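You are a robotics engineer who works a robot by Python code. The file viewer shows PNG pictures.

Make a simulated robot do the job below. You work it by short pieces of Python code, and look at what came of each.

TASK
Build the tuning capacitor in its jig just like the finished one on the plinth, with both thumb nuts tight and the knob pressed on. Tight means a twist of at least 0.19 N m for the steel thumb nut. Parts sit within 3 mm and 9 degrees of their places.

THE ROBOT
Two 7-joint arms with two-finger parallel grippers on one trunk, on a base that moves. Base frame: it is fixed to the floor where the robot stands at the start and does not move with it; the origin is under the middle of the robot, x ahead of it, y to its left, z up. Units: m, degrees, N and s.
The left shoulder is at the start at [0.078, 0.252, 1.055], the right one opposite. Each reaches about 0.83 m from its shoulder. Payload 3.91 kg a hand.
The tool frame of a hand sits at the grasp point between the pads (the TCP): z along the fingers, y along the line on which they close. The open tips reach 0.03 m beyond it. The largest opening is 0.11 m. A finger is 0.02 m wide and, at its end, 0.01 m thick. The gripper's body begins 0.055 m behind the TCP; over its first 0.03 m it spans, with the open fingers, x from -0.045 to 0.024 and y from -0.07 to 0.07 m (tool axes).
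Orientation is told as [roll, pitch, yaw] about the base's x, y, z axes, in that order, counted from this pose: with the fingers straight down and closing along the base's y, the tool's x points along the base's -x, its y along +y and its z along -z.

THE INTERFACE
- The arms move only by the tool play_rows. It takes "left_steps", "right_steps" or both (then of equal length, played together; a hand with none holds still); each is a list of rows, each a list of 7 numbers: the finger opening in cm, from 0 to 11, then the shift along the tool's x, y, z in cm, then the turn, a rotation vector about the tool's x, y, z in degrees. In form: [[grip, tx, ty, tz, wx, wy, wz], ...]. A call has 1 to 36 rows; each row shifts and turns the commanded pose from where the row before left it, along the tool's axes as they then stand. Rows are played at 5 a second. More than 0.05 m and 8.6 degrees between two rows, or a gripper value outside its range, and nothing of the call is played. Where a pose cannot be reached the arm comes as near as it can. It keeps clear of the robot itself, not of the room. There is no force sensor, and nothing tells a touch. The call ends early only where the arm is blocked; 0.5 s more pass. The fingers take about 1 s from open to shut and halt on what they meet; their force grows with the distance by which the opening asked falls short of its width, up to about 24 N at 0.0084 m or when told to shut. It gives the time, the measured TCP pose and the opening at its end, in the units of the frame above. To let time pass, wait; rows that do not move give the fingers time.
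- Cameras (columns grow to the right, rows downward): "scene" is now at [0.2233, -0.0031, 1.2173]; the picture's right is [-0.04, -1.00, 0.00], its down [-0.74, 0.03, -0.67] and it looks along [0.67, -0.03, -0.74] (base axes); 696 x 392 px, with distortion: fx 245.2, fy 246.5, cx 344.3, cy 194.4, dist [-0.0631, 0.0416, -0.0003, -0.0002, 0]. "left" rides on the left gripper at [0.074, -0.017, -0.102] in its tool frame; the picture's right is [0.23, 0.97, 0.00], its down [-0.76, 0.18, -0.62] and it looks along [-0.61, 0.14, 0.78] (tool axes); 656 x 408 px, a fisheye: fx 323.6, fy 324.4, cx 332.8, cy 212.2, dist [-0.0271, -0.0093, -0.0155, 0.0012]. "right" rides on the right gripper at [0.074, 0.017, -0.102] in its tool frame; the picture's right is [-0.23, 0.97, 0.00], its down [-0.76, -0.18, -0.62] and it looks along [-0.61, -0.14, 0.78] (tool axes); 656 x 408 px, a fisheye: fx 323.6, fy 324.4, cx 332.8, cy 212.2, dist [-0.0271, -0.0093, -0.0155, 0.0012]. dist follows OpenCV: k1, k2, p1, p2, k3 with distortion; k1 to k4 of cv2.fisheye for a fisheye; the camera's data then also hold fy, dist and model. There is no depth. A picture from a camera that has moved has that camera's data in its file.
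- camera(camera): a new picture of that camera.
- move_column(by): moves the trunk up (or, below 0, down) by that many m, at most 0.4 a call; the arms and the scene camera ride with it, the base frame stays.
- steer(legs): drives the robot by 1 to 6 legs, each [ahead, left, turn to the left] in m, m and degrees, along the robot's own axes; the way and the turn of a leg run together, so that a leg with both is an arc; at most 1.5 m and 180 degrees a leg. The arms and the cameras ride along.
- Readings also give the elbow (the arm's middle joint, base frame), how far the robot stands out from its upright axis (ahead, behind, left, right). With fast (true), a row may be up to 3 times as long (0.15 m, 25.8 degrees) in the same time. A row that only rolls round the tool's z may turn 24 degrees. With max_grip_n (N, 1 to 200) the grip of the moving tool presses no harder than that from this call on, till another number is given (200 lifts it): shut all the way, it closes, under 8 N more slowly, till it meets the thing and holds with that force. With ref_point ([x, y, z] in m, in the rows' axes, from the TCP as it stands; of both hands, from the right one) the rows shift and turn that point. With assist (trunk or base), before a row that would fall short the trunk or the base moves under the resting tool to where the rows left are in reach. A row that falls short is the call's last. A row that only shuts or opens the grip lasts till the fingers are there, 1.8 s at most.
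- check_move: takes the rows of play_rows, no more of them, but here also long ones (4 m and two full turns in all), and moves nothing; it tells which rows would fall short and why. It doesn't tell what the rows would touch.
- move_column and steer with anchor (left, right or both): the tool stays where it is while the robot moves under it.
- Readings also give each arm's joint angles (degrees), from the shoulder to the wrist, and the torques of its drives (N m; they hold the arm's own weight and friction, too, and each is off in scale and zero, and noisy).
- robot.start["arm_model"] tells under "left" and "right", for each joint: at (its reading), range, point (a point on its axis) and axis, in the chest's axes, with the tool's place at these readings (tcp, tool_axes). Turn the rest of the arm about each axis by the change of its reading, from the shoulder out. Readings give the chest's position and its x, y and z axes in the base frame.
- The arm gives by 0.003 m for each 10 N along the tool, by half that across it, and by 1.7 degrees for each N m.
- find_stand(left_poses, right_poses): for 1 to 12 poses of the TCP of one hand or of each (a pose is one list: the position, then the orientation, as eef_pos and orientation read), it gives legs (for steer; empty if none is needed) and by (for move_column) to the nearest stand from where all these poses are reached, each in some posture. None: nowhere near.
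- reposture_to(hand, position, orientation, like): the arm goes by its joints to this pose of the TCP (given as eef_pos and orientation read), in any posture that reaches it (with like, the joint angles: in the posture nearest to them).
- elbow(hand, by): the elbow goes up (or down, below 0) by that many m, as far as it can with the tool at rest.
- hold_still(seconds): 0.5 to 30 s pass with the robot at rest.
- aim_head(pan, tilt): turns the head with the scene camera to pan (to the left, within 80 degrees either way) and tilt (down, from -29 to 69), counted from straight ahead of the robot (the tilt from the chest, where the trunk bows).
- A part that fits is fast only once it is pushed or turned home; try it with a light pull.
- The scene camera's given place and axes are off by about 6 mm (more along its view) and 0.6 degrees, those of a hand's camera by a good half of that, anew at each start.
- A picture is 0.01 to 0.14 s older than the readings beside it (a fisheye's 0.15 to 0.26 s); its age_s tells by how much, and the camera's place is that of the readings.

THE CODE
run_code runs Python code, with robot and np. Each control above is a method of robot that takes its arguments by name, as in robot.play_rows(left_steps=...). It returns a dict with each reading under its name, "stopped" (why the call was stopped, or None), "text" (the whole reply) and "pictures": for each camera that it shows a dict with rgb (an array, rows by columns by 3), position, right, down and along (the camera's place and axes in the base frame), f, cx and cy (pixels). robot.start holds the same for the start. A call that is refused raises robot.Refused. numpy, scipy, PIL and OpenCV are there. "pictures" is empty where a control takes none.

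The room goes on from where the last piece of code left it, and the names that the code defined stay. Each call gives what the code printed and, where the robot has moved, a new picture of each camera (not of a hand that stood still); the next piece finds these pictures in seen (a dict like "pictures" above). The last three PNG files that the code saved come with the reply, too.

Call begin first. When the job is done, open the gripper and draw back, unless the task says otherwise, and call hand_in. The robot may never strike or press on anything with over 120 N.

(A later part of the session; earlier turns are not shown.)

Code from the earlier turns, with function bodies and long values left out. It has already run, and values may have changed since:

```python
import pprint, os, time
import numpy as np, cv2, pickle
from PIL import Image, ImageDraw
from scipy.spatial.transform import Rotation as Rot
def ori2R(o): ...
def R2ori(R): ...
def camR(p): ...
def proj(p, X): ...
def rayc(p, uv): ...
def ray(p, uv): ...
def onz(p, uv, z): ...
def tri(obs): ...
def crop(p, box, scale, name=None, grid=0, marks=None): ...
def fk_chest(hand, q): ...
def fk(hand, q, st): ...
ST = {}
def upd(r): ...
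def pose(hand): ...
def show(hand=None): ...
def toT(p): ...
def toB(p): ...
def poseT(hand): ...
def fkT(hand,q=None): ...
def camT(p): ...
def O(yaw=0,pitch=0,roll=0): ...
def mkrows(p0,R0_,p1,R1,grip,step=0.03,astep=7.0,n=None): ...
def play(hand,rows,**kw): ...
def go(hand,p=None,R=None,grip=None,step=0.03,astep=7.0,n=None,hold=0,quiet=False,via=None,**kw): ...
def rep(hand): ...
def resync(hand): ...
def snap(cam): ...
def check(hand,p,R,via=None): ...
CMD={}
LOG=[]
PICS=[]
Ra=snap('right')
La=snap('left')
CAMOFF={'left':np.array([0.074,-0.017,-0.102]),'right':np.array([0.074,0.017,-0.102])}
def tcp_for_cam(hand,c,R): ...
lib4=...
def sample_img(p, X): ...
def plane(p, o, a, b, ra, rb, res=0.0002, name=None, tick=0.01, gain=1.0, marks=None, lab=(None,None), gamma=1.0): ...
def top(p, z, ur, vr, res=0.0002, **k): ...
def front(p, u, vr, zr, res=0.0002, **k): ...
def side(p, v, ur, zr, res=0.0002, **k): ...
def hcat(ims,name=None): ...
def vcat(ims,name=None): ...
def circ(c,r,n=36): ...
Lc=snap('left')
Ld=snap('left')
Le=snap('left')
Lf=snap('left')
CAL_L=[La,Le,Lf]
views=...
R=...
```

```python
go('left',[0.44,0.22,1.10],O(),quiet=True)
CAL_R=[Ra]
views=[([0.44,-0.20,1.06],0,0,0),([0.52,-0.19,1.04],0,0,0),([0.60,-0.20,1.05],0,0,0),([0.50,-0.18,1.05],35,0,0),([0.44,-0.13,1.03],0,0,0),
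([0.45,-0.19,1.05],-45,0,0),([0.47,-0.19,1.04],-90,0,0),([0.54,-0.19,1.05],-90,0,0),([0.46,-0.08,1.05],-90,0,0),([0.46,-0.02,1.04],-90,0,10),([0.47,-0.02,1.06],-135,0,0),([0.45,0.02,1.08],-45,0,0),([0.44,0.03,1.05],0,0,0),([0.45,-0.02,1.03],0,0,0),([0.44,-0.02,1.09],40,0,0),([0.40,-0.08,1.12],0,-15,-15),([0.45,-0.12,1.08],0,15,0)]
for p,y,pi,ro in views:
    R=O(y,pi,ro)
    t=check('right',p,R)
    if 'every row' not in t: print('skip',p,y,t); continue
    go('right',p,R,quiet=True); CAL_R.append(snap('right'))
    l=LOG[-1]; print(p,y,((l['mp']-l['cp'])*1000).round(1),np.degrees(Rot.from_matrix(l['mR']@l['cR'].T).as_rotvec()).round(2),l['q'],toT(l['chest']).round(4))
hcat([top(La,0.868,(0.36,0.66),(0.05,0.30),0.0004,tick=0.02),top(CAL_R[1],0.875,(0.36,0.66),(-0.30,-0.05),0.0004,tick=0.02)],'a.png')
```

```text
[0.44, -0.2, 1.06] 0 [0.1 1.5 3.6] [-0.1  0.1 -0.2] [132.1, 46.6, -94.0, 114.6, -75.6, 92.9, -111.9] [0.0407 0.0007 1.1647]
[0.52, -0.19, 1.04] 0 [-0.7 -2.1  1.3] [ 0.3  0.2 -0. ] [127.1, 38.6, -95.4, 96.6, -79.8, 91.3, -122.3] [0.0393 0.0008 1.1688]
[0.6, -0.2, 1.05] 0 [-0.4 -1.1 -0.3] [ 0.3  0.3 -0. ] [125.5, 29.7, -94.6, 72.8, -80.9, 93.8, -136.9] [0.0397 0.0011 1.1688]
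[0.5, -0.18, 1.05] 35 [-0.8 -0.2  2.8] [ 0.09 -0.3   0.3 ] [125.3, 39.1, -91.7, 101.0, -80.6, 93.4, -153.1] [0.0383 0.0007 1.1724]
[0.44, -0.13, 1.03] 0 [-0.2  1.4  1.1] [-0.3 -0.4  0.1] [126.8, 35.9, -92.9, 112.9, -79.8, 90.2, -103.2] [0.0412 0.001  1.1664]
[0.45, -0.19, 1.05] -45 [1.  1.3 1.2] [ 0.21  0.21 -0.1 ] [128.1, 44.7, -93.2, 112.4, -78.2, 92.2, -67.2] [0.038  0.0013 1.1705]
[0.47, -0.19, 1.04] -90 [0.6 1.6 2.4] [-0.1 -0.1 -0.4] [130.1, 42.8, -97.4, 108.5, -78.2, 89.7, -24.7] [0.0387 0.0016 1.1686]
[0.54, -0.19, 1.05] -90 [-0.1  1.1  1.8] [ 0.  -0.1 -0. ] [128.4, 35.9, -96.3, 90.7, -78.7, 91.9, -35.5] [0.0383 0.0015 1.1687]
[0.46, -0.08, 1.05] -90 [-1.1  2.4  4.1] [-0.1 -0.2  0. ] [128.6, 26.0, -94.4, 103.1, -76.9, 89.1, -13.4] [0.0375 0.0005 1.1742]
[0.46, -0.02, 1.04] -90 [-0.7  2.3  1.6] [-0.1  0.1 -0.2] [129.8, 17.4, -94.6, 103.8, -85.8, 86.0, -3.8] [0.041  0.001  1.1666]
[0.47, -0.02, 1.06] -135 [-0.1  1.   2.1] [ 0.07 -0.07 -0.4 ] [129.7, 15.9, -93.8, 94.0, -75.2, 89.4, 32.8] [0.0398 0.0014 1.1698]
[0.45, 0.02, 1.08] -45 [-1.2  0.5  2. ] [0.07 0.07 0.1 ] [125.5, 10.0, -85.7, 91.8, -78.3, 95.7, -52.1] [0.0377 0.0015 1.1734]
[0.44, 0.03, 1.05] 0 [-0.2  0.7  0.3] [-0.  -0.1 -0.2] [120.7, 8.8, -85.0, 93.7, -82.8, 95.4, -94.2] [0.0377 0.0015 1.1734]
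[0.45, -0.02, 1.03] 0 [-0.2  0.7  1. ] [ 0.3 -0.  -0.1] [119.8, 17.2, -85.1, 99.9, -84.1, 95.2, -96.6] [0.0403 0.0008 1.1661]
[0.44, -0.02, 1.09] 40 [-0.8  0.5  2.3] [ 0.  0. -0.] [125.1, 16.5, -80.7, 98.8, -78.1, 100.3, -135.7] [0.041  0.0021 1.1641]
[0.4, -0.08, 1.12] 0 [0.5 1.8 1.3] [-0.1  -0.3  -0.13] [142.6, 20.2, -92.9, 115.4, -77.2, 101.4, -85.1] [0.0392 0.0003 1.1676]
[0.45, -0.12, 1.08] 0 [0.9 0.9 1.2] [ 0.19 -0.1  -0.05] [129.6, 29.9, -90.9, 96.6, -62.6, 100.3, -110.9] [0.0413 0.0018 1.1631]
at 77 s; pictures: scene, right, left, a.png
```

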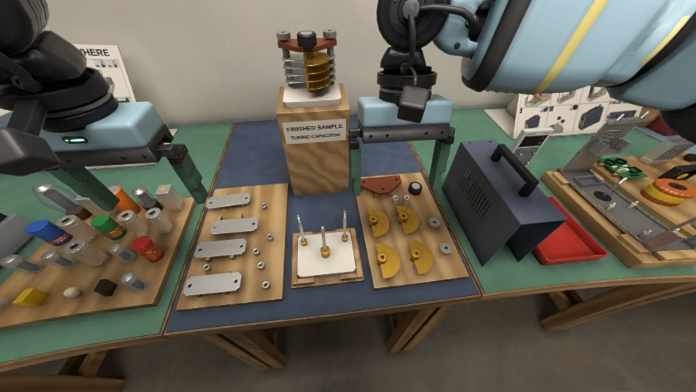

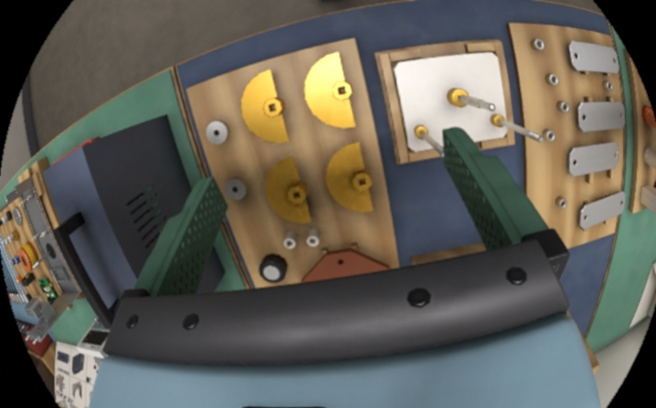

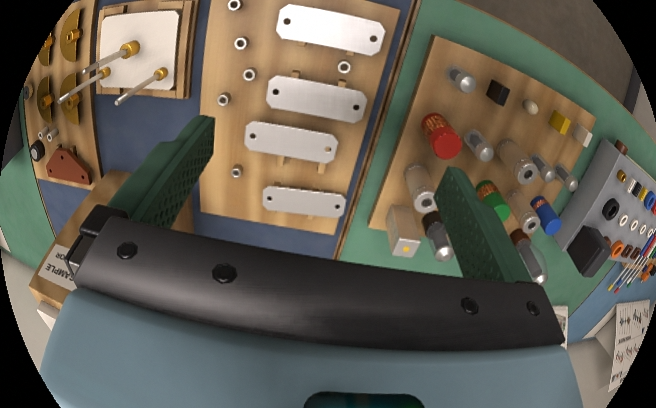

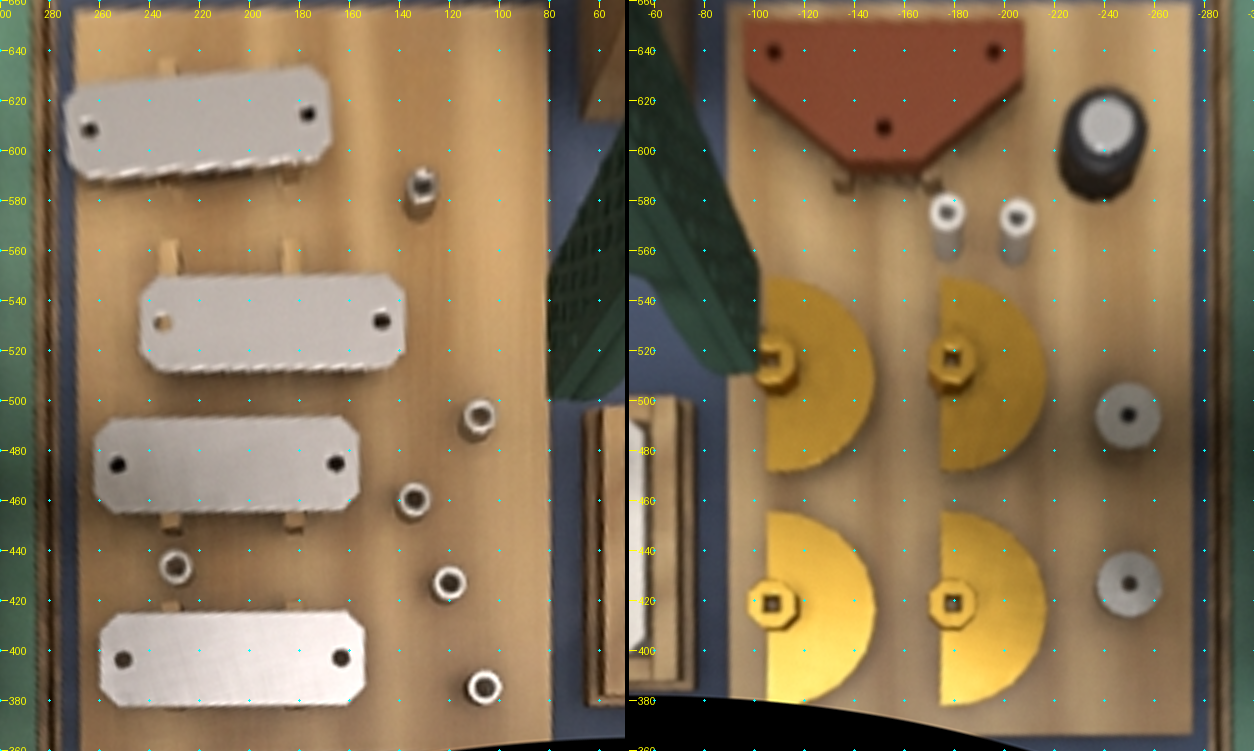

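```python
lib5 = r'''
from scipy.optimize import least_squares
from scipy import ndimage as ndi
def rect(p,c,half,res,ax=None):
    s=np.arange(-half,half+res/2,res)
    a,b=(np.array([1.,0,0]),np.array([0,1.,0])) if ax is None else ax
    X=np.array(c)+s[:,None,None]*a+s[None,:,None]*b
    return sample_img(p,X).astype(np.float32), s
def inview(p,X,m=6):
    uv=proj(p,X)[0]; d=(np.array(X)-p['position'])@camR(p)
    return d[2]>0 and m<uv[0]<p['rgb'].shape[1]-m and m<uv[1]<p['rgb'].shape[0]-m and np.hypot(uv[0]-p['cx'],uv[1]-p['cy'])<315
def edgefit(p,c,r,pol=1,win=0.0012,ang=None,ax=None,chan=None,fixr=False,n=48):
    """circle on the plane through c; pol=+1: brighter outside"""
    a,b=(np.array([1.,0,0]),np.array([0,1.,0])) if ax is None else ax
    c=np.array(c,float)
    t=np.linspace(0,2*np.pi,n,endpoint=False) if ang is None else np.radians(np.linspace(ang[0],ang[1],n))
    D=np.cos(t)[:,None]*a+np.sin(t)[:,None]*b
    for it in range(3):
        rr=r+np.arange(-win-0.0005,win+0.0005,0.00005)
        I=sample_img(p,c+D[:,None,:]*rr[None,:,None]).astype(float)
        I=I.mean(2) if chan is None else I@np.array(chan)
        G=ndi.gaussian_filter1d(I,3,axis=1,order=1); G=np.abs(G) if pol==0 else G*pol
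        G[:,:10]=0; G[:,-10:]=0
        k=G.argmax(1); w=G.max(1); e=rr[k]
        w=np.clip(w/np.percentile(w,60),0,1)
        A=np.stack([np.cos(t),np.sin(t)]+([] if fixr else [np.ones(n)]),1); ww=w.copy()
        for j in range(8):
            x=np.linalg.lstsq(A*ww[:,None],(e-r)*ww,rcond=None)[0]; res=e-r-A@x
            ww=w/np.sqrt(1+(res/0.0002)**2)
        c=c+x[0]*a+x[1]*b; rf=r if fixr else r+x[2]
    return c,rf,float(np.median(np.abs(res)))
def findhole(p,c,r,ro,search=0.005,pol=1):
    res=0.0002; I,s=rect(p,c,search+ro,res); I=I.mean(2)
    n=int(round(ro/res)); yy,xx=np.mgrid[-n:n+1,-n:n+1]*res; d=np.hypot(xx,yy)
    T=(pol*np.clip((d-r)/0.0008,-1,1)).astype(np.float32); M=(d<=ro).astype(np.float32)
    N=M.sum(); T=(T-(T*M).sum()/N)*M
    num=cv2.matchTemplate(I,T.astype(np.float32),cv2.TM_CCORR); m1=cv2.matchTemplate(I,M,cv2.TM_CCORR); m2=cv2.matchTemplate(I*I,M,cv2.TM_CCORR)
    S=num/np.sqrt((np.maximum(m2-m1*m1/N,0)+N*25)*(T*T).sum())
    i,j=np.unravel_index(S.argmax(),S.shape)
    return np.array(c)+[s[i+n],s[j+n],0], float(S.max())
HE={'left':np.zeros(6),'right':np.zeros(6)}   # correction of the camera in the tool frame: shift, rotation vector
NOM={}
def nominal(p):
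    return p['mR'].T@(p['pos0']-p['mp']), p['mR'].T@p['R0']
def setcam(p,pos,R):
    p['position']=pos; p['right'],p['down'],p['along']=R[:,0],R[:,1],R[:,2]
def cam_from_tool(hand,tp,tR,he=None):
    he=HE[hand] if he is None else he; t,R=NOM[hand]
    return tp+tR@(t+he[:3]), tR@Rot.from_rotvec(he[3:]).as_matrix()@R
def tool_from_cam(hand,pos,Rc):
    t,R=cam_from_tool(hand,np.zeros(3),np.eye(3)); tR=Rc@R.T
    return pos-tR@t, tR
'''
open('lib5.py','w').write(lib5); exec(lib5)
for p in PICS:
    if p['cam']!='scene' and 'pos0' not in p: p['pos0']=p['position'].copy(); p['R0']=camR(p)
for h,C in [('left',CAL_L),('right',CAL_R)]:
    ts=np.array([nominal(p)[0] for p in C]); Rs=Rot.from_matrix([nominal(p)[1] for p in C]); 
    NOM[h]=(ts.mean(0),Rs.mean().as_matrix()); print(h,ts.mean(0),ts.std(0),np.degrees((Rs*Rs.mean().inv()).as_rotvec()).std(0))
LM={}
for n,(u,v) in dict(p1R=(397,163.5),p1L=(396.5,250.5),p2R=(475,165.5),p2L=(474.5,253),p3R=(532,147),p3L=(531.5,235),p4R=(614.5,177),p4L=(608.5,264)).items(): LM[n]=dict(X=np.array([u/1e3,v/1e3,0.868]),r=0.0034,ro=0.007,pol=1)
for n,(u,v) in dict(s1=(385.5,106),s2=(427,120),s3=(460.5,134),s4=(493.5,107.5),s5=(585.5,130.5),s6=(433.5,229.5)).items(): LM[n]=dict(X=np.array([u/1e3,v/1e3,0.868]),r=0.0036,ro=0.006,pol=1)
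for n,(u,v,r_,ro) in dict(t1=(575,-177,3.4,6),t2=(573,-205,3.4,6),n1=(427,-250,2.8,7),n2=(494,-249.5,2.8,7),bL=(639.5,-107.5,3.2,7),bR=(639.5,-195.5,3.2,7),bC=(609,-151.7,3.2,7),v1=(418.5,-107,3.6,7),v2=(418.5,-179.3,3.6,7),v3=(517,-107,3.6,7),v4=(517,-179,3.6,7)).items(): LM[n]=dict(X=np.array([u/1e3,v/1e3,0.875]),r=r_/1e3,ro=ro/1e3,pol=1)
LM['knob']=dict(X=np.array([0.610,-0.241,0.875]),r=0.0105,ro=0.014,pol=-1)
def track(pics,search,thr=0.75):
    obs=[]
    for i,p in enumerate(pics):
        for n,l in LM.items():
            if not inview(p,l['X'],10): continue
            d=l['X']-p['position']
            if np.hypot(*d[:2])>-1.3*d[2] or proj(p,l['X'])[0][1]>250: continue
            c,sc=findhole(p,l['X'],l['r'],l['ro'],search,l['pol'])
            if sc<thr: continue
            c2,rf,e=edgefit(p,c,l['r'],l['pol'])
            if e<0.00025 and abs(rf-l['r'])<0.0008: obs.append((i,n,proj(p,c2)[0],sc,rf,e))
    return obs
ALL=CAL_L+CAL_R
OBS=track(ALL,0.008)
for n in LM:
    o=[(ALL[i],uv) for i,m,uv,*_ in OBS if m==n]
    if len(o)>1:
        X,e=tri(o); print(n,len(o),X.round(4),e, np.round(np.median([x[4] for x in OBS if x[1]==n])*1000,2))
```

```text
left [ 0.07310448 -0.01705041 -0.10212677] [0.00087663 0.0011364  0.00096919] [0.05925577 0.09654453 0.07607724]
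right [ 0.07421532  0.01724065 -0.10136245] [0.00095994 0.00103124 0.00100653] [0.09218716 0.0821804  0.08351776]
p1R 6 [0.3976 0.1645 0.8769] [1.8 0.9 6.9 3.  4.5 4.4] 3.44
p1L 6 [0.3954 0.2496 0.8778] [0.9 2.7 4.3 3.6 2.3 5. ] 3.29
p2R 6 [0.4739 0.168  0.8765] [2.9 1.5 4.9 1.6 4.9 3.8] 3.4
p2L 6 [0.4729 0.2542 0.8773] [3.2 3.5 3.8 1.9 1.5 3.3] 3.38
p3R 7 [0.5303 0.1516 0.8738] [3.4 2.7 3.4 6.8 1.3 5.7 1.8] 3.27
p3L 7 [0.5284 0.2371 0.8758] [2.8 3.7 3.3 2.3 1.1 5.9 4. ] 3.51
p4R 4 [0.6174 0.1807 0.8685] [3.5 1.7 6.  5.1] 3.26
p4L 4 [0.6084 0.2678 0.8714] [2.3 7.9 9.  2.6] 3.22
s1 6 [0.3876 0.1083 0.8755] [ 3.2 10.4  2.7  3.6  3.4  6.1] 4.09
s2 7 [0.4286 0.1225 0.8767] [3.7 8.7 1.8 3.3 6.3 2.3 1.5] 4.02
s3 7 [0.4611 0.1365 0.8759] [3.5 1.1 7.1 1.5 6.1 3.  2.2] 4.04
s4 6 [0.494  0.1118 0.8762] [4.  1.9 2.4 3.  2.4 1.7] 3.77
s5 3 [0.5921 0.1352 0.8619] [1.8 3.2 3.4] 4.15
s6 6 [0.4326 0.23   0.8752] [1.5 2.1 2.6 2.7 3.5 4.8] 4.02
t1 8 [ 0.5676 -0.1792  0.8835] [2.7 2.2 2.3 1.7 7.6 3.1 4.4 5.3] 3.29
t2 12 [ 0.5656 -0.2055  0.8833] [ 6.3  2.1  2.9  1.1  3.8  2.9  5.9  4.2  5.5  5.8 10.9  3.4] 3.17
n1 8 [ 0.4221 -0.2518  0.8811] [1.6 3.4 3.7 5.  0.9 4.3 2.7 1. ] 2.93
n2 12 [ 0.4883 -0.2503  0.8826] [4.1 1.9 4.4 3.2 3.7 2.1 1.9 1.1 3.1 2.4 7.5 0.7] 2.98
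bL 6 [ 0.63   -0.1116  0.8825] [1.9 2.8 1.9 1.8 2.2 3.6] 2.9
bR 5 [ 0.6271 -0.1964  0.8874] [3.  0.9 4.4 6.9 2.9] 2.95
bC 9 [ 0.6016 -0.155   0.8825] [3.  1.7 2.3 1.3 1.2 3.  4.  4.6 4.8] 3.34
v1 2 [ 0.4214 -0.1037  0.8622] [0.5 0.5] 3.82
v2 2 [ 0.4205 -0.1795  0.8683] [0.5 0.6] 3.97
v3 4 [ 0.51   -0.1134  0.8877] [0.9 3.2 0.7 3.6] 3.5
v4 7 [ 0.5104 -0.1822  0.8863] [2.1 0.8 3.4 3.3 2.3 5.2 3.4] 3.53
knob 2 [ 0.6024 -0.2445  0.8794] [3.5 3.1] 10.82
at 77 s; pictures: none, as the robot has not moved
```

```python
lib6 = r'''
def prior(p):
    t,R=NOM[p['cam']]
    R2=p['R0']@R.T; Rm=Rot.from_matrix([p['mR'],R2]).mean().as_matrix()
    return (p['mp']+p['pos0']-Rm@t)/2, Rm
def applycal(p,d=None):
    tp,tR=prior(p)
    if d is not None: tp=tp+d[:3]; tR=Rot.from_rotvec(d[3:]).as_matrix()@tR
    p['tp'],p['tR']=tp,tR
    setcam(p,*cam_from_tool(p['cam'],tp,tR))
'''
open('lib6.py','w').write(lib6); exec(lib6)
from scipy.sparse import lil_matrix
def BA(pics,obs,sp=0.0005,sr=0.07,spx=0.3,intr=False):
    names=[n for n in LM if sum(o[1]==n for o in obs)>=2]; ix={n:i for i,n in enumerate(names)}
    obs=[o for o in obs if o[1] in ix]; NP=len(pics); NL=len(names)
    PR=[prior(p) for p in pics]
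    by=[[o for o in obs if o[0]==i] for i in range(NP)]
    x0=np.concatenate([HE['left'],HE['right'],np.zeros(6*NP),np.concatenate([LM[n]['X'] for n in names]),np.zeros(6)])
    def f(x,split=False):
        L=x[12+6*NP:-6].reshape(-1,3); out=[]; pr=[]
        for i,p in enumerate(pics):
            d=x[12+6*i:18+6*i]; k=0 if p['cam']=='left' else 1
            pr.append(np.r_[d[:3]/sp,np.degrees(d[3:])/sr])
            if not by[i]: continue
            pos,R=cam_from_tool(p['cam'],PR[i][0]+d[:3],Rot.from_rotvec(d[3:]).as_matrix()@PR[i][1],x[6*k:6*k+6])
            q=dict(p); setcam(q,pos,R); it=x[len(x)-6+3*k:][:3]
            q['f']=p['f']*(1+it[0]); q['fy']=p['fy']*(1+it[0]); q['cx']=p['cx']+it[1]*300; q['cy']=p['cy']+it[2]*300
            out.append((proj(q,L[[ix[o[1]] for o in by[i]]])-np.array([o[2] for o in by[i]])).ravel()/spx)
        out=np.concatenate(out)
        if split: return out.reshape(-1,2)*spx
        out=np.sign(out)*np.sqrt(2*4*(np.sqrt(1+out**2/4)-1))
        return np.r_[out,np.concatenate(pr),x[:3]/0.005,x[6:9]/0.005,x[-6:]/(0.01 if intr else 1e-5)]
    s=least_squares(f,x0,x_scale=0.001,method='lm',max_nfev=8000)
    x=s.x; cov=np.linalg.inv(s.jac.T@s.jac); sd=np.sqrt(np.diag(cov))
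    HE['left']=x[:6].copy(); HE['right']=x[6:12].copy()
    for n in names: LM[n]['X']=x[12+6*NP+3*ix[n]:][:3].copy(); LM[n]['sd']=sd[12+6*NP+3*ix[n]:][:3]
    for i,p in enumerate(pics): applycal(p,x[12+6*i:18+6*i])
    r=f(x,True); e=np.linalg.norm(r,axis=1)
    print('obs',len(e),'median px',np.median(e).round(3),'90%',np.percentile(e,90).round(2),'max',e.max().round(2),'cost',round(s.cost,1),'intr',x[-6:].round(4))
    for k,h in enumerate(['left','right']): print(h,(HE[h][:3]*1000).round(2),np.degrees(HE[h][3:]).round(3),'sd',(sd[6*k:6*k+3]*1000).round(2),np.degrees(sd[6*k+3:6*k+6]).round(3))
    D=x[12:12+6*NP].reshape(-1,6); print('pose dev',(D[:,:3].std(0)*1000).round(2),np.degrees(D[:,3:].std(0)).round(3))
    return [o for b in by for o in b],e
t0=time.time()
o,e=BA(ALL,OBS); print(time.time()-t0)
```

```text
obs 158 median px 0.484 90% 2.29 max 12.98 cost 1124.6 intr [-0. -0.  0. -0. -0.  0.]
left [ 4.54  2.61 -7.41] [ 0.09  -0.906  0.156] sd [0.76 0.76 1.22] [0.13  0.151 0.081]
right [ 4.5   1.04 -6.79] [-0.213 -0.34   0.255] sd [0.62 0.71 1.16] [0.122 0.115 0.092]
pose dev [1.37 1.   0.53] [0.067 0.089 0.157]
39.21531581878662
at 77 s; pictures: none, as the robot has not moved
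```

```python
for n in ['v1','v2']: LM[n]['X'][2]=0.883
for n in ['s1','s2','s3','s4','s5','s6']: LM[n]['r']=0.0039
for n in ['n1','n2']: LM[n]['r']=0.0029
for n in ['bL','bR','bC']: LM[n]['r']=0.003
for it in range(2):
    OBS=track(ALL,0.004,0.7)
    o,e=BA(ALL,OBS)
    OBS=[a for a,b in zip(o,e) if b<1.0]
o,e=BA(ALL,OBS)
for n,l in LM.items(): print(n,(l['X']*1000).round(1),(l.get('sd',np.zeros(3))*1000).round(1),sum(a[1]==n for a in o),np.round(np.mean([b for a,b in zip(o,e) if a[1]==n]),2),np.round(np.median([x[4] for x in OBS if x[1]==n])*1000,2))
print([sum(a[0]==i for a in o) for i in range(len(ALL))])
```

```text
obs 258 median px 0.486 90% 2.02 max 6.39 cost 1615.0 intr [-0.  0.  0. -0. -0.  0.]
left [ 0.51  2.43 -8.29] [-0.035 -0.37   0.291] sd [0.44 0.43 1.03] [0.073 0.084 0.055]
right [ 3.87  2.49 -7.23] [-0.148 -0.343  0.278] sd [0.45 0.42 1.04] [0.07  0.089 0.059]
pose dev [1.7  1.36 0.72] [0.088 0.101 0.204]
obs 313 median px 0.487 90% 1.77 max 6.45 cost 1928.6 intr [-0.  0.  0. -0.  0.  0.]
left [-0.06  1.7  -7.91] [-0.122 -0.394  0.322] sd [0.37 0.34 0.88] [0.054 0.069 0.051]
right [ 3.3   2.49 -7.61] [-0.156 -0.282  0.183] sd [0.38 0.36 0.89] [0.059 0.073 0.054]
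pose dev [1.76 1.59 0.83] [0.107 0.112 0.241]
obs 254 median px 0.343 90% 0.72 max 4.32 cost 683.2 intr [-0.  0.  0. -0.  0.  0.]
left [-0.94  1.24 -8.39] [-0.13  -0.314  0.157] sd [0.41 0.38 0.89] [0.064 0.077 0.056]
right [ 3.54  3.12 -8.26] [-0.128 -0.283  0.147] sd [0.44 0.4  0.9 ] [0.065 0.086 0.058]
pose dev [1.16 1.38 0.67] [0.091 0.07  0.13 ]
p1R [398.7 169.  890.7] [0.2 0.3 1. ] 12 0.46 3.13
p1L [398.4 253.1 891.5] [0.3 0.4 1. ] 8 0.36 3.12
p2R [474.2 170.8 890.4] [0.2 0.2 1. ] 13 0.38 3.01
p2L [473.9 255.4 890.5] [0.3 0.4 1. ] 10 0.31 2.92
p3R [529.3 153.  890.6] [0.2 0.2 1. ] 11 0.27 2.97
p3L [528.6 237.4 891.4] [0.3 0.4 1. ] 8 0.23 3.28
p4R [609.7 181.5 891.6] [0.4 0.3 1. ] 8 0.36 3.0
p4L [603.5 265.9 891.6] [0.4 0.5 1.1] 5 0.25 3.05
s1 [387.3 113.  888.8] [0.2 0.2 1. ] 8 0.33 3.93
s2 [428.  126.5 888.2] [0.2 0.2 1. ] 10 0.14 3.91
s3 [460.7 140.1 888.4] [0.2 0.2 1. ] 11 0.36 3.71
s4 [493.3 114.5 887.9] [0.2 0.2 1. ] 10 0.23 3.8
s5 [582.7 136.7 888.7] [0.4 0.3 1. ] 7 0.42 3.62
s6 [434.7 232.7 889.3] [0.3 0.4 1. ] 8 0.32 3.47
t1 [ 564.  -177.6  897.2] [0.3 0.3 1. ] 15 0.56 3.11
t2 [ 561.7 -204.4  897.3] [0.3 0.3 1. ] 16 0.78 3.05
n1 [ 422.2 -248.3  891.2] [0.3 0.3 1. ] 10 0.46 2.79
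n2 [ 487.9 -248.   891.6] [0.3 0.3 1. ] 12 0.48 2.82
bL [ 626.9 -111.   896.5] [0.3 0.3 1. ] 9 0.42 2.73
bR [ 626.1 -195.5  897.3] [0.4 0.3 1. ] 6 0.41 2.84
bC [ 597.6 -153.3  896.2] [0.3 0.3 1. ] 10 0.36 3.26
v1 [ 413.4 -111.   901.2] [0.2 0.2 0.9] 9 0.49 3.59
v2 [ 413.  -179.1  900. ] [0.3 0.3 1. ] 6 0.46 3.76
v3 [ 505.8 -111.1  901.5] [0.2 0.2 0.9] 11 0.67 3.3
v4 [ 505.5 -179.3  901.4] [0.2 0.2 0.9] 15 0.36 3.17
knob [ 598.  -239.1  896.6] [0.4 0.4 1.1] 6 0.38 10.34
[12, 0, 11, 6, 12, 7, 0, 0, 1, 1, 12, 10, 5, 8, 0, 5, 10, 16, 11, 8, 9, 8, 6, 1, 6, 2, 6, 11, 5, 4, 6, 6, 15, 11, 4, 6, 13]
at 77 s; pictures: none, as the robot has not moved
```

```python
go('left',[0.45,0.16,1.04],O())
A=snap('left'); print(A['age_s'],ST['time'])
upd(robot.hold_still(seconds=1.0)); rep('left')
B=snap('left'); print(B['age_s'],ST['time'],(B['position']-A['position'])*1000)
upd(robot.hold_still(seconds=1.0)); rep('left')
C=snap('left'); print(C['age_s'],ST['time'],(C['position']-A['position'])*1000)
g=lambda p:cv2.cvtColor(p['rgb'],cv2.COLOR_RGB2GRAY)
pts=cv2.goodFeaturesToTrack(g(A)[:200],60,0.05,8)
for P in (B,C,CAL_L[4]):
    q,st,_=cv2.calcOpticalFlowPyrLK(g(A),g(P),pts,None); d=(q-pts)[:,0]; print(np.median(d,0),np.median(np.abs(d-np.median(d,0)),0))
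def overlay(p,name=None,box=(0,0,656,260),s=2):
    return crop(p,box,s,name,marks=np.array([proj(p,l['X'])[0] for l in LM.values() if inview(p,l['X'])]))
vcat([overlay(ALL[i]) for i in (8,9)],'a.png')
```

```text
L cmd [ 450.  160. 1040.] meas-cmd [-1.4 -0.4 -0.6] rot [ 0.   0.3 -0.2] g 110.1 q [127.1, 39.7, -91.7, 111.8, -79.0, 92.2, -108.0] tau [16.25, 0.42, 7.13, -1.22, -0.17, -0.15, 0.01] chest [0.0414 0.0016 1.1631]
0.245 77.8
L cmd [ 450.  160. 1040.] meas-cmd [ 0.2  0.1 -0.5] rot [ 0.   0.3 -0.2] g 110.1 q [127.1, 39.8, -91.7, 111.9, -79.0, 92.2, -108.1] tau [16.78, 0.18, 7.2, -1.59, -0.1, -0.05, -0.01] chest [0.0412 0.0017 1.1631]
0.241 78.8 [-1.80079565  1.6754507   0.1       ]
L cmd [ 450.  160. 1040.] meas-cmd [ 0.2  0.1 -0.5] rot [ 0.   0.3 -0.2] g 110.1 q [127.1, 39.8, -91.7, 111.9, -79.0, 92.2, -108.1] tau [16.49, -0.19, 7.2, -1.6, -0.12, -0.05, -0.01] chest [0.0412 0.0017 1.1631]
0.237 79.8 [-1.80079565  1.6754507   0.1       ]
[2.7516098  0.84683704] [1.9792099  0.58017254]
[2.8340607 0.860981 ] [1.8668785 0.5676651]
[4.021698 2.321949] [2.3895187 1.29879  ]
at 80 s; pictures: scene, left, a.png
```

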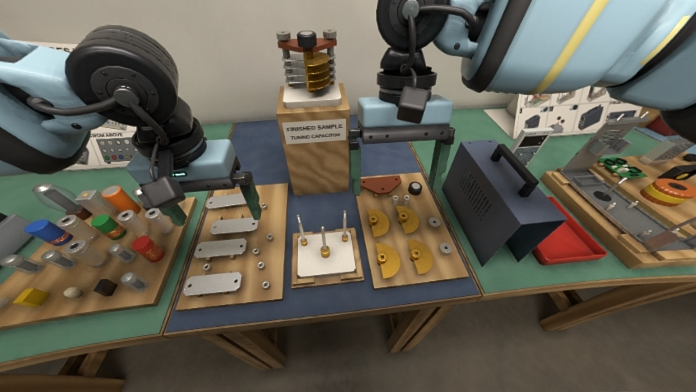

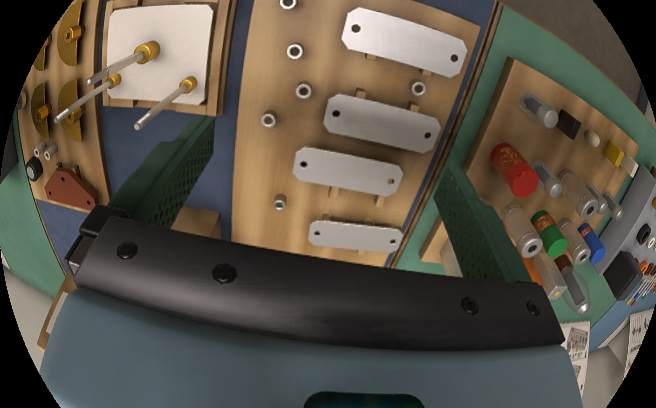

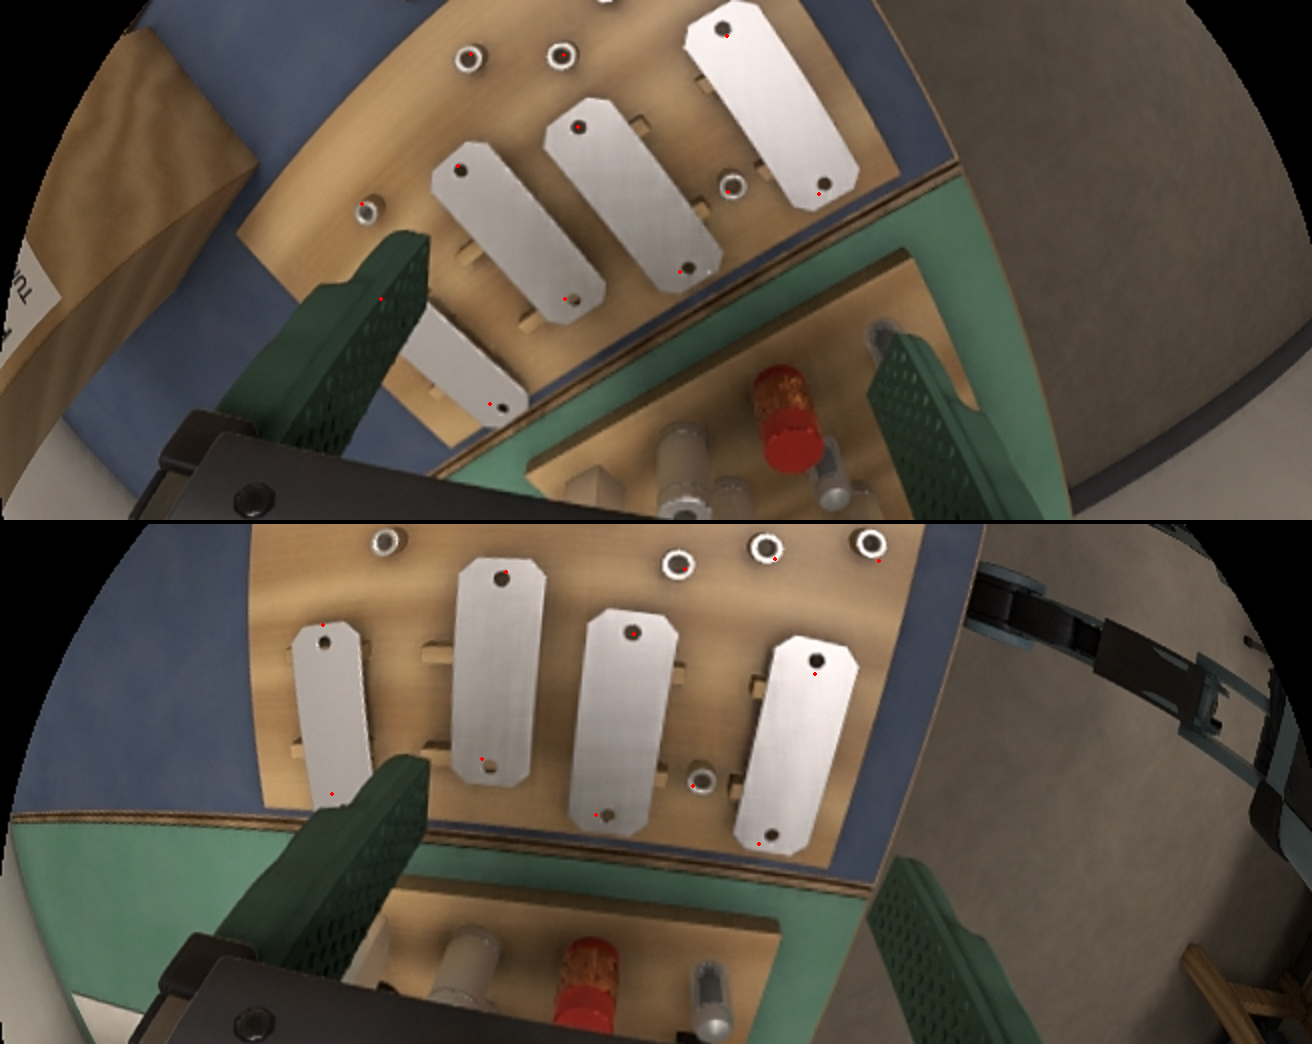

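```python
lib7 = r'''
_last={'t':-1}
def settle(s=0.7):
    if ST['time']!=_last['t']:
        upd(robot.hold_still(seconds=s)); _last['t']=ST['time']
def snap(cam):
    settle()
    p=camT(robot.camera(camera=cam)['pictures'][cam]); p['cam']=cam; p['t']=ST['time']
    p['pos0']=p['position'].copy(); p['R0']=camR(p)
    if cam!='scene':
        p['cp']=CMD[cam]['p'].copy(); p['cR']=CMD[cam]['R'].copy(); p['mp'],p['mR']=poseT(cam); p['q']=ST[cam+'_joint angles']; p['grip']=ST[cam+'_grip_width']
        p['chest']=ST['chest position']; p['axes']=ST['chest axes']; p['tau']=ST[cam+'_joint torques']
        applycal(p)
    p['id']=len(PICS); PICS.append(p); return p
'''
open('lib7.py','w').write(lib7); exec(lib7)
HE['left'][:]=0; HE['right'][:]=0
go('right',[0.44,-0.22,1.10],O(),quiet=True)
CAL_L=[]
viewsL=[([0.43,0.16,1.04],0,0,0),([0.43,0.20,1.10],0,0,0),([0.52,0.19,1.02],0,0,0),([0.60,0.21,1.03],0,0,0),
([0.50,0.20,1.05],-35,0,0),([0.45,0.20,1.04],45,0,0),([0.46,0.17,1.01],90,0,0),([0.56,0.19,1.01],90,0,0),([0.48,0.18,1.10],90,0,0),([0.46,0.20,1.03],140,0,0),([0.46,0.07,1.05],90,0,0),([0.46,0.02,1.03],90,0,0),([0.47,0.02,1.06],135,0,0),([0.45,-0.03,1.06],45,0,0),([0.42,-0.08,1.06],0,0,0),([0.44,0.0,1.08],-40,0,0),([0.44,0.04,1.03],0,0,0),([0.40,0.08,1.10],0,-15,15),([0.45,0.12,1.06],0,15,0),([0.45,0.14,1.04],0,10,-20)]
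for p,y,pi,ro in viewsL:
    R=O(y,pi,ro)
    t=check('left',p,R)
    if 'every row' not in t: print('skip',p,y,t); continue
    go('left',p,R,quiet=True); CAL_L.append(snap('left'))
go('left',[0.44,0.22,1.10],O(),quiet=True)
CAL_R=[]
viewsR=[([0.43,-0.20,1.05],0,0,0),([0.52,-0.19,1.03],0,0,0),([0.60,-0.20,1.03],0,0,0),([0.50,-0.18,1.05],35,0,0),([0.44,-0.15,1.01],0,0,0),
([0.45,-0.19,1.04],-45,0,0),([0.47,-0.19,1.02],-90,0,0),([0.54,-0.19,1.03],-90,0,0),([0.50,-0.17,1.10],-90,0,0),([0.48,-0.19,1.05],-140,0,0),([0.46,-0.08,1.05],-90,0,0),([0.46,-0.02,1.04],-90,0,0),([0.47,-0.02,1.06],-135,0,0),([0.45,0.02,1.07],-45,0,0),([0.44,0.05,1.05],0,0,0),([0.44,-0.03,1.03],0,0,0),([0.44,-0.02,1.08],40,0,0),([0.40,-0.08,1.10],0,-15,-15),([0.45,-0.12,1.06],0,15,0),([0.45,-0.14,1.04],0,10,20)]
for p,y,pi,ro in viewsR:
    R=O(y,pi,ro)
    t=check('right',p,R)
    if 'every row' not in t: print('skip',p,y,t); continue
    go('right',p,R,quiet=True); CAL_R.append(snap('right'))
go('right',[0.44,-0.22,1.10],O(),quiet=True)
for h,C in [('left',CAL_L),('right',CAL_R)]:
    ts=np.array([nominal(p)[0] for p in C]); Rs=Rot.from_matrix([nominal(p)[1] for p in C]); 
    print(h,ts.mean(0),ts.std(0)); NOM[h]=(CAMOFF[h].copy(),Rs.mean().as_matrix())
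    d=np.array([p['mp']-p['cp'] for p in C])*1000; print(d.mean(0),d.std(0))
    for p in C: applycal(p)
```

```text
left [ 0.07304618 -0.01665231 -0.10248688] [0.00085991 0.00146668 0.00112225]
[-1.57231773 -0.09557612 -1.18      ] [0.83039515 1.15694964 1.06188512]
right [ 0.07422246  0.01713449 -0.10143498] [0.00061887 0.00074859 0.00082984]
[-0.71600938  0.26218287  1.715     ] [1.03355608 0.95284136 0.97173813]
at 174 s; pictures: scene, right, left
```

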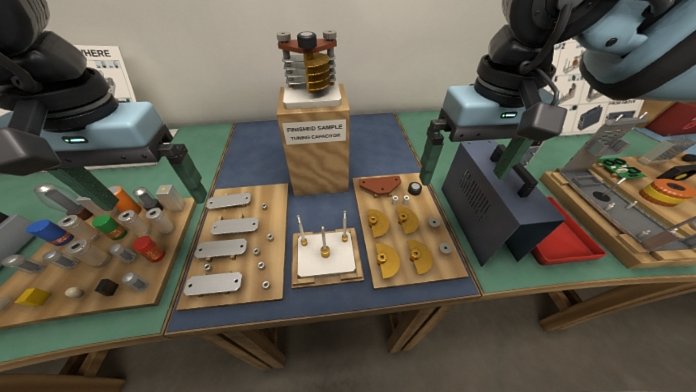

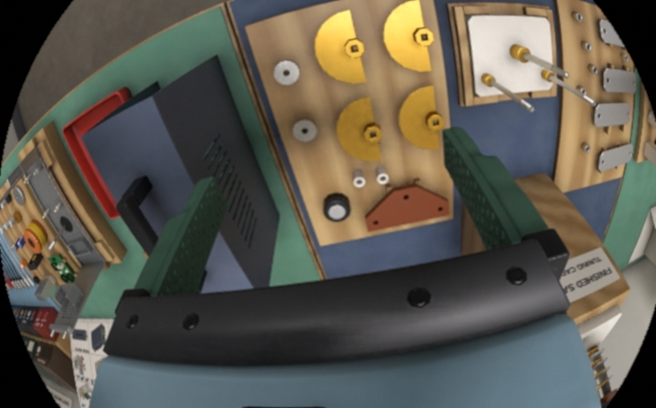

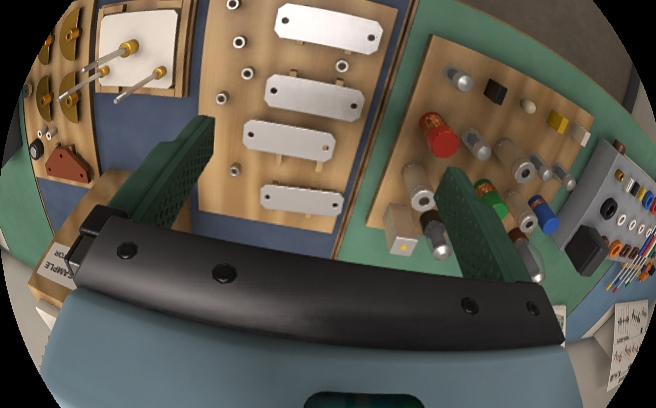

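```python
ALL=CAL_L+CAL_R
for n,l in LM.items(): l['X'][2]-=0.010
OBS=track(ALL,0.009,0.75)
for n in LM:
    o=[(ALL[i],uv) for i,m,uv,*_ in OBS if m==n]
    if len(o)>1:
        X,e=tri(o); LM[n]['X']=X
OBS=track(ALL,0.006,0.75)
o,e=BA(ALL,OBS)
OBS=track(ALL,0.003,0.7)
o,e=BA(ALL,OBS)
OBS=[a for a,b in zip(o,e) if b<0.8]
o,e=BA(ALL,OBS,spx=0.2)
for n,l in LM.items(): print(n,(l['X']*1000).round(1),(l.get('sd',np.zeros(3))*1000).round(1),sum(a[1]==n for a in o),np.round(np.mean([b for a,b in zip(o,e) if a[1]==n]),2),np.round(np.median([x[4] for x in OBS if x[1]==n])*1000,2))
print([sum(a[0]==i for a in o) for i in range(len(ALL))])
```

```text
obs 381 median px 0.152 90% 0.31 max 0.85 cost 134.8 intr [-0.  0.  0. -0.  0.  0.]
left [-3.94  1.83 -0.01] [-0.037  0.123  0.105] sd [0.28 0.26 0.71] [0.044 0.054 0.044]
right [0.6  3.78 0.43] [0.007 0.034 0.001] sd [0.32 0.31 0.71] [0.052 0.065 0.047]
pose dev [0.39 0.4  0.38] [0.028 0.027 0.031]
obs 380 median px 0.153 90% 0.31 max 0.87 cost 135.2 intr [-0.  0.  0. -0.  0.  0.]
left [-4.02  1.85  0.02] [-0.035  0.14   0.108] sd [0.27 0.26 0.71] [0.043 0.052 0.043]
right [0.6  3.84 0.48] [0.018 0.041 0.003] sd [0.32 0.3  0.71] [0.051 0.065 0.046]
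pose dev [0.39 0.39 0.39] [0.029 0.026 0.034]
obs 378 median px 0.139 90% 0.3 max 0.78 cost 214.2 intr [-0.  0.  0. -0.  0.  0.]
left [-3.99  1.84  0.02] [-0.04   0.136  0.114] sd [0.22 0.21 0.68] [0.035 0.041 0.041]
right [0.55 3.81 0.48] [0.012 0.051 0.001] sd [0.26 0.25 0.69] [0.041 0.05  0.043]
pose dev [0.41 0.42 0.44] [0.031 0.031 0.042]
p1R [399.4 167.9 883.4] [0.2 0.2 0.7] 18 0.13 3.25
p1L [398.9 252.2 883.4] [0.2 0.2 0.7] 14 0.12 3.11
p2R [474.4 169.8 883.6] [0.2 0.2 0.7] 22 0.19 3.02
p2L [474.1 254.  883. ] [0.2 0.2 0.7] 14 0.15 2.92
p3R [529.  151.9 883.5] [0.2 0.2 0.7] 19 0.15 2.97
p3L [528.6 235.9 883.8] [0.2 0.2 0.7] 14 0.16 3.3
p4R [609.1 180.3 883.7] [0.2 0.2 0.7] 11 0.17 3.04
p4L [603.3 264.4 883.4] [0.3 0.3 0.8] 8 0.22 2.97
s1 [388.  112.1 881.7] [0.2 0.2 0.7] 18 0.13 3.92
s2 [428.5 125.5 881.6] [0.1 0.1 0.7] 21 0.17 3.83
s3 [461.  139.  881.7] [0.1 0.1 0.7] 18 0.19 3.84
s4 [493.2 113.6 881.8] [0.1 0.1 0.7] 17 0.28 3.79
s5 [581.9 135.4 881.9] [0.2 0.2 0.7] 12 0.16 3.56
s6 [435.3 232.  881.4] [0.2 0.2 0.7] 11 0.11 3.85
t1 [ 563.9 -177.1  889.6] [0.2 0.2 0.7] 17 0.15 3.11
t2 [ 561.9 -203.8  889.7] [0.2 0.2 0.7] 17 0.18 3.07
n1 [ 423.3 -247.8  885.1] [0.2 0.2 0.7] 14 0.15 2.73
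n2 [ 488.9 -247.3  884.8] [0.2 0.2 0.7] 14 0.16 2.81
bL [ 625.7 -110.8  888.8] [0.2 0.2 0.7] 13 0.14 2.84
bR [ 626.1 -194.7  889.1] [0.3 0.2 0.8] 9 0.16 2.87
bC [ 597.  -152.9  888.9] [0.2 0.2 0.7] 17 0.12 3.09
v1 [ 413.7 -111.4  894. ] [0.1 0.2 0.7] 15 0.15 3.6
v2 [ 414.  -179.2  894.7] [0.2 0.2 0.7] 8 0.11 3.65
v3 [ 505.7 -111.   894.3] [0.2 0.1 0.7] 17 0.18 3.39
v4 [ 505.9 -179.   894.8] [0.2 0.2 0.7] 11 0.15 3.14
knob [ 598.3 -238.   888.7] [0.3 0.3 0.8] 9 0.11 10.28
[12, 14, 7, 4, 11, 11, 11, 12, 11, 9, 11, 5, 11, 11, 13, 17, 14, 16, 18, 11, 7, 9, 6, 7, 8, 8, 9, 8, 11, 5, 5, 3, 10, 5, 10, 7, 9, 8, 11, 3]
at 174 s; pictures: none, as the robot has not moved
```

```python
ims=[top(CAL_L[i],0.970,(0.42,0.48),(-0.055,0.055),0.00017,gamma=0.8) for i in (11,12,13,14,15,16)]
vcat([hcat(ims[i:i+2]) for i in (0,2,4)],'a.png')
hcat([top(CAL_L[i],0.880,(0.37,0.50),(-0.075,0.075),0.00022,gamma=1.2) for i in (11,16)],'b.png')
for i in (11,12,13,14,15,16): print(i,CAL_L[i]['position'].round(3))
```

```text
11 [ 0.476 -0.048  1.13 ]
12 [ 0.529 -0.018  1.16 ]
13 [ 0.41  -0.091  1.16 ]
14 [ 0.348 -0.096  1.16 ]
15 [0.375 0.032 1.181]
16 [0.368 0.024 1.131]
at 174 s; pictures: a.png, b.png
```

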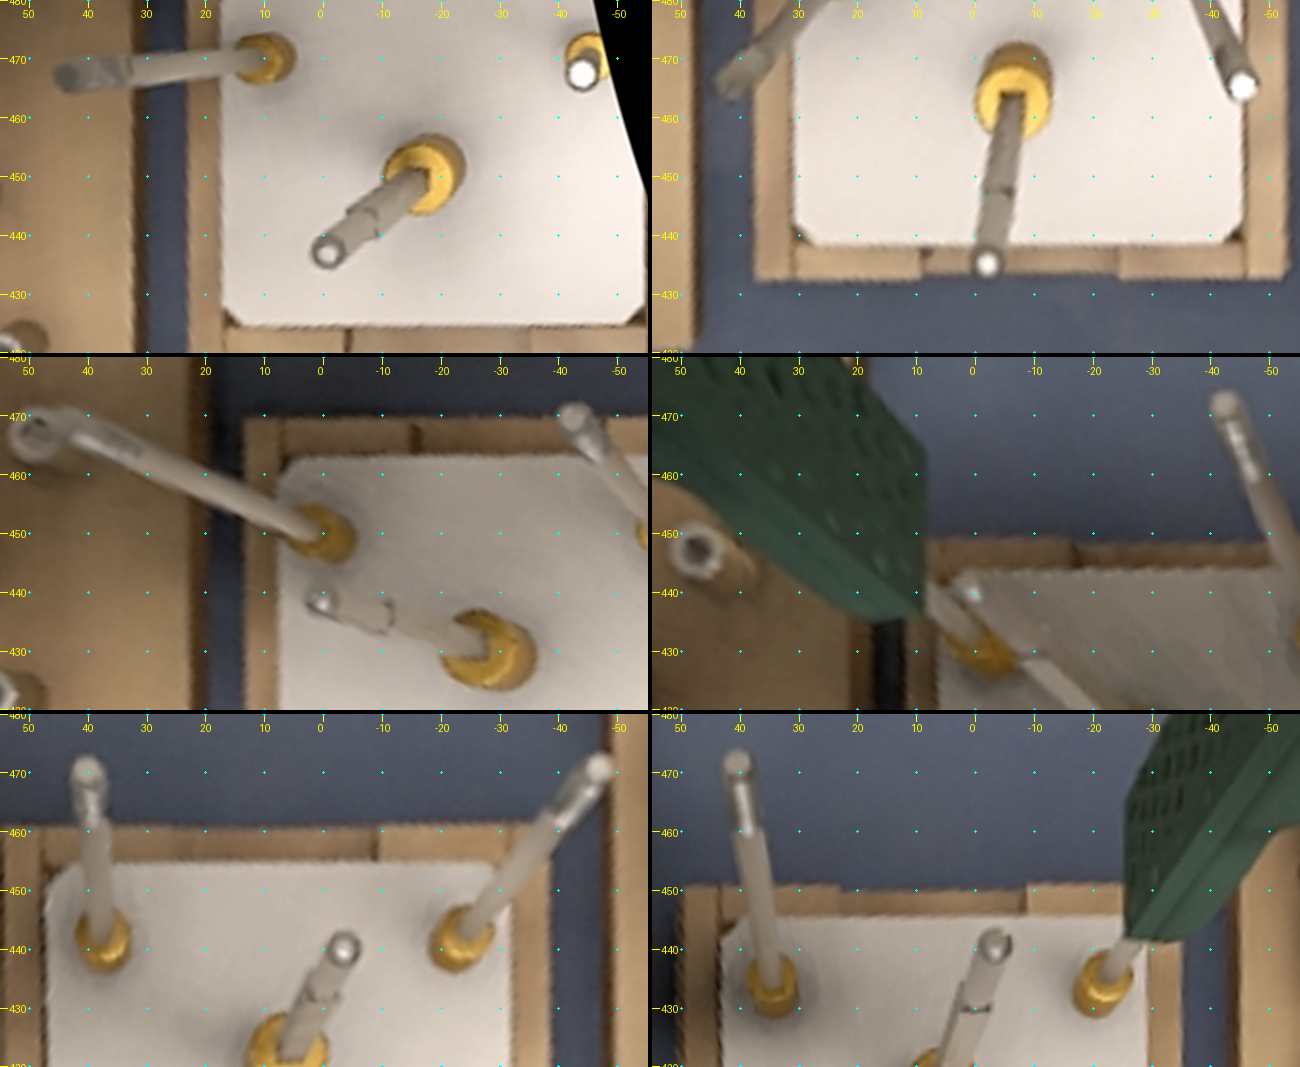

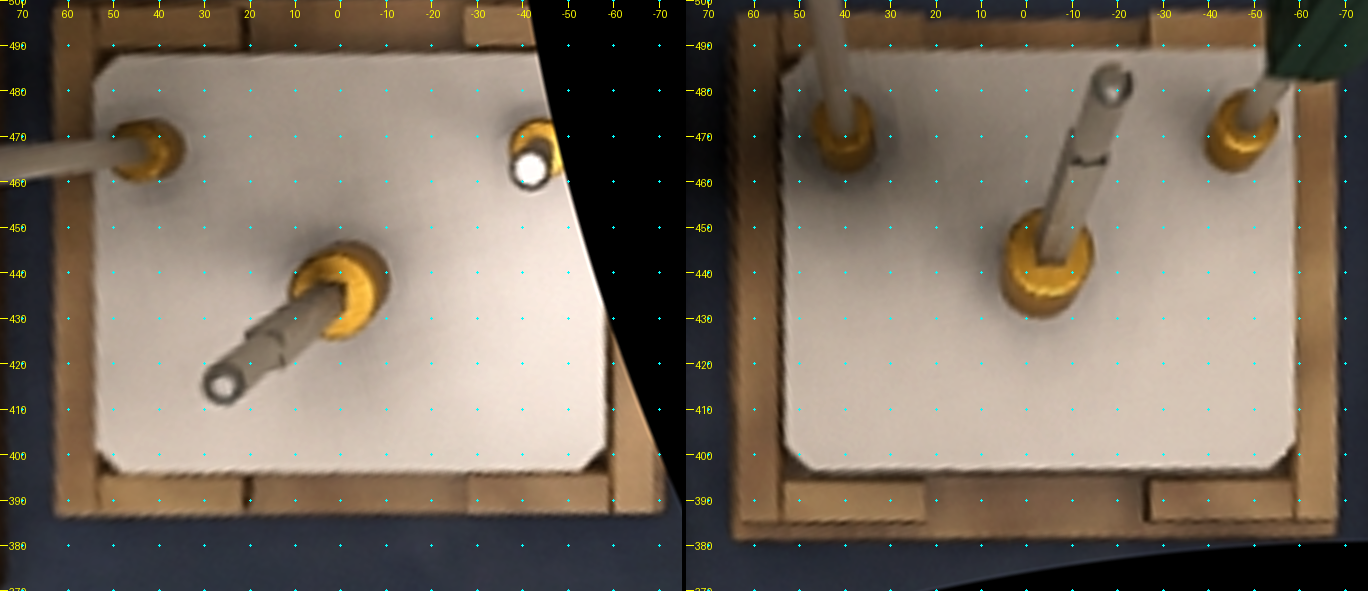

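```python
def pk(p,x,y,z=0.970,res=0.00017,u1=0.48,v1=0.055): return (p,proj(p,[u1-y*res,v1-x*res,z])[0])
C=CAL_L
PL,e=tri([pk(C[11],70,77),pk(C[12],80,86),pk(C[15],87,56),pk(C[16],87,49)]); print('postL',(PL*1000).round(2),e)
PR,e=tri([pk(C[11],582,74),pk(C[12],592,86),pk(C[13],573,60),pk(C[14],574,47),pk(C[15],598,53)]); print('postR',(PR*1000).round(2),e)
SH,e=tri([pk(C[11],327,253),pk(C[12],337,263),pk(C[13],322,246),pk(C[14],322,235),pk(C[15],345,234),pk(C[16],345,230)]); print('shaft',(SH*1000).round(2),e)
lib8 = r'''
def edge_samples(p,P,N,pol,win=0.0015,chan=None,minw=0.0,sig=3):
    """P: points, N: unit normals (3D); returns offset of the strongest edge along N and its strength"""
    rr=np.arange(-win-0.0005,win+0.0005,0.00005)
    I=sample_img(p,P[:,None,:]+N[:,None,:]*rr[None,:,None]).astype(float)
    I=I.mean(2) if chan is None else I@np.array(chan)
    G=ndi.gaussian_filter1d(I,sig,axis=1,order=1); G=np.abs(G) if np.isscalar(pol) and pol==0 else G*np.reshape(pol,(-1,1))
    G[:,:10]=0; G[:,-10:]=0; k=G.argmax(1)
    w=G.max(1)*((k>10)&(k<len(rr)-11))
    return rr[k], w
def plate_outline(w,n=14):
    u0,u1,v0,v1,z,yaw=w[:6]; P=[];N=[];ID=[]
    for k,(a,b,nn) in enumerate([((u0,v0+.009),(u0,v1-.009),(-1,0)),((u1,v0+.009),(u1,v1-.009),(1,0)),((u0+.009,v0),(u1-.009,v0),(0,-1)),((u0+.009,v1),(u1-.009,v1),(0,1))]):
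        for t in np.linspace(0,1,n): P.append([a[0]+(b[0]-a[0])*t,a[1]+(b[1]-a[1])*t,z]); N.append([nn[0],nn[1],0]); ID.append(k)
    c=np.array([(u0+u1)/2,(v0+v1)/2,z]); R=Rot.from_euler('z',yaw).as_matrix()
    return (np.array(P)-c)@R.T+c, np.array(N,float)@R.T, np.array(ID)
'''
open('lib8.py','w').write(lib8); exec(lib8)
W=np.array([0.3965,0.4885,-0.0585,0.054,0.880,0.0])
for it in range(3):
    P,N,ID=plate_outline(W); M=[]
    for p in ALL:
        ok=np.array([inview(p,X) for X in P])
        d=P-p['position']; ok&=np.hypot(d[:,0],d[:,1])<-1.0*d[:,2]
        e,w=edge_samples(p,P,N,-1,chan=[0,0,1]); ok&=w>0.8
        for j in np.where(ok)[0]: M.append((p,j,P[j]+N[j]*e[j]))
    def f(w):
        P,N,ID=plate_outline(w); r=[]
        for p,j,X in M:
            c=p['position']; Y=c+(X-c)*(w[4]-c[2])/(X[2]-c[2]); r.append((Y-P[j])@N[j])
        return np.array(r)*1000
    s=least_squares(f,W,loss='cauchy',f_scale=0.15,x_scale=0.001); W=s.x; print((W[:5]*1000).round(2),np.degrees(W[5]).round(3),len(M),np.median(np.abs(s.fun)))
```

```text
postL [467.46  39.62 976.35] [0.4 0.3 0.5 0.2]
postR [467.72 -44.3  976.79] [0.4 0.6 0.3 0.3 0.3]
shaft [437.98  -2.54 975.62] [0.9 0.3 1.  0.9 0.7 0.7]
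[396.66 488.16 -58.2   53.41 881.96] 0.253 1249 0.19425129889468395
[396.67 488.11 -58.11  53.39 882.26] 0.279 1365 0.21738313049508295
[396.67 488.11 -58.12  53.38 882.27] 0.28 1365 0.20919665724364392
at 174 s; pictures: none, as the robot has not moved
```

```python
def toolview(p):
    q=dict(p); setcam(q,*cam_from_tool(p['cam'],np.zeros(3),np.eye(3))); return q
go('left',[0.40,0.0,1.05],O(),grip=0.03,quiet=True,hold=3); A=snap('left'); print(A['grip'])
go('left',[0.44,0.22,1.10],O(),quiet=True)
go('right',[0.40,0.0,1.05],O(),grip=0.03,quiet=True,hold=3); B=snap('right'); print(B['grip'])
go('right',[0.44,-0.22,1.10],O(),quiet=True)
ims=[]
for p in (A,B):
    q=toolview(p); g=p['grip']/2
    ims.append(hcat([plane(q,[0,s*g,0],[1,0,0],[0,0,-1],(-0.02,0.02),(-0.038,0.015),0.00012,tick=0.005,gamma=0.7) for s in (-1,1)]))
hcat(ims,'a.png')
hcat([plane(toolview(p),[0.01,0,0],[0,1,0],[0,0,-1],(-0.04,0.04),(-0.038,0.03),0.00012,tick=0.005,gamma=0.7) for p in (A,B)],'b.png')
```

```text
0.0305
0.0299
at 185 s; pictures: scene, right, left, a.png, b.png
```

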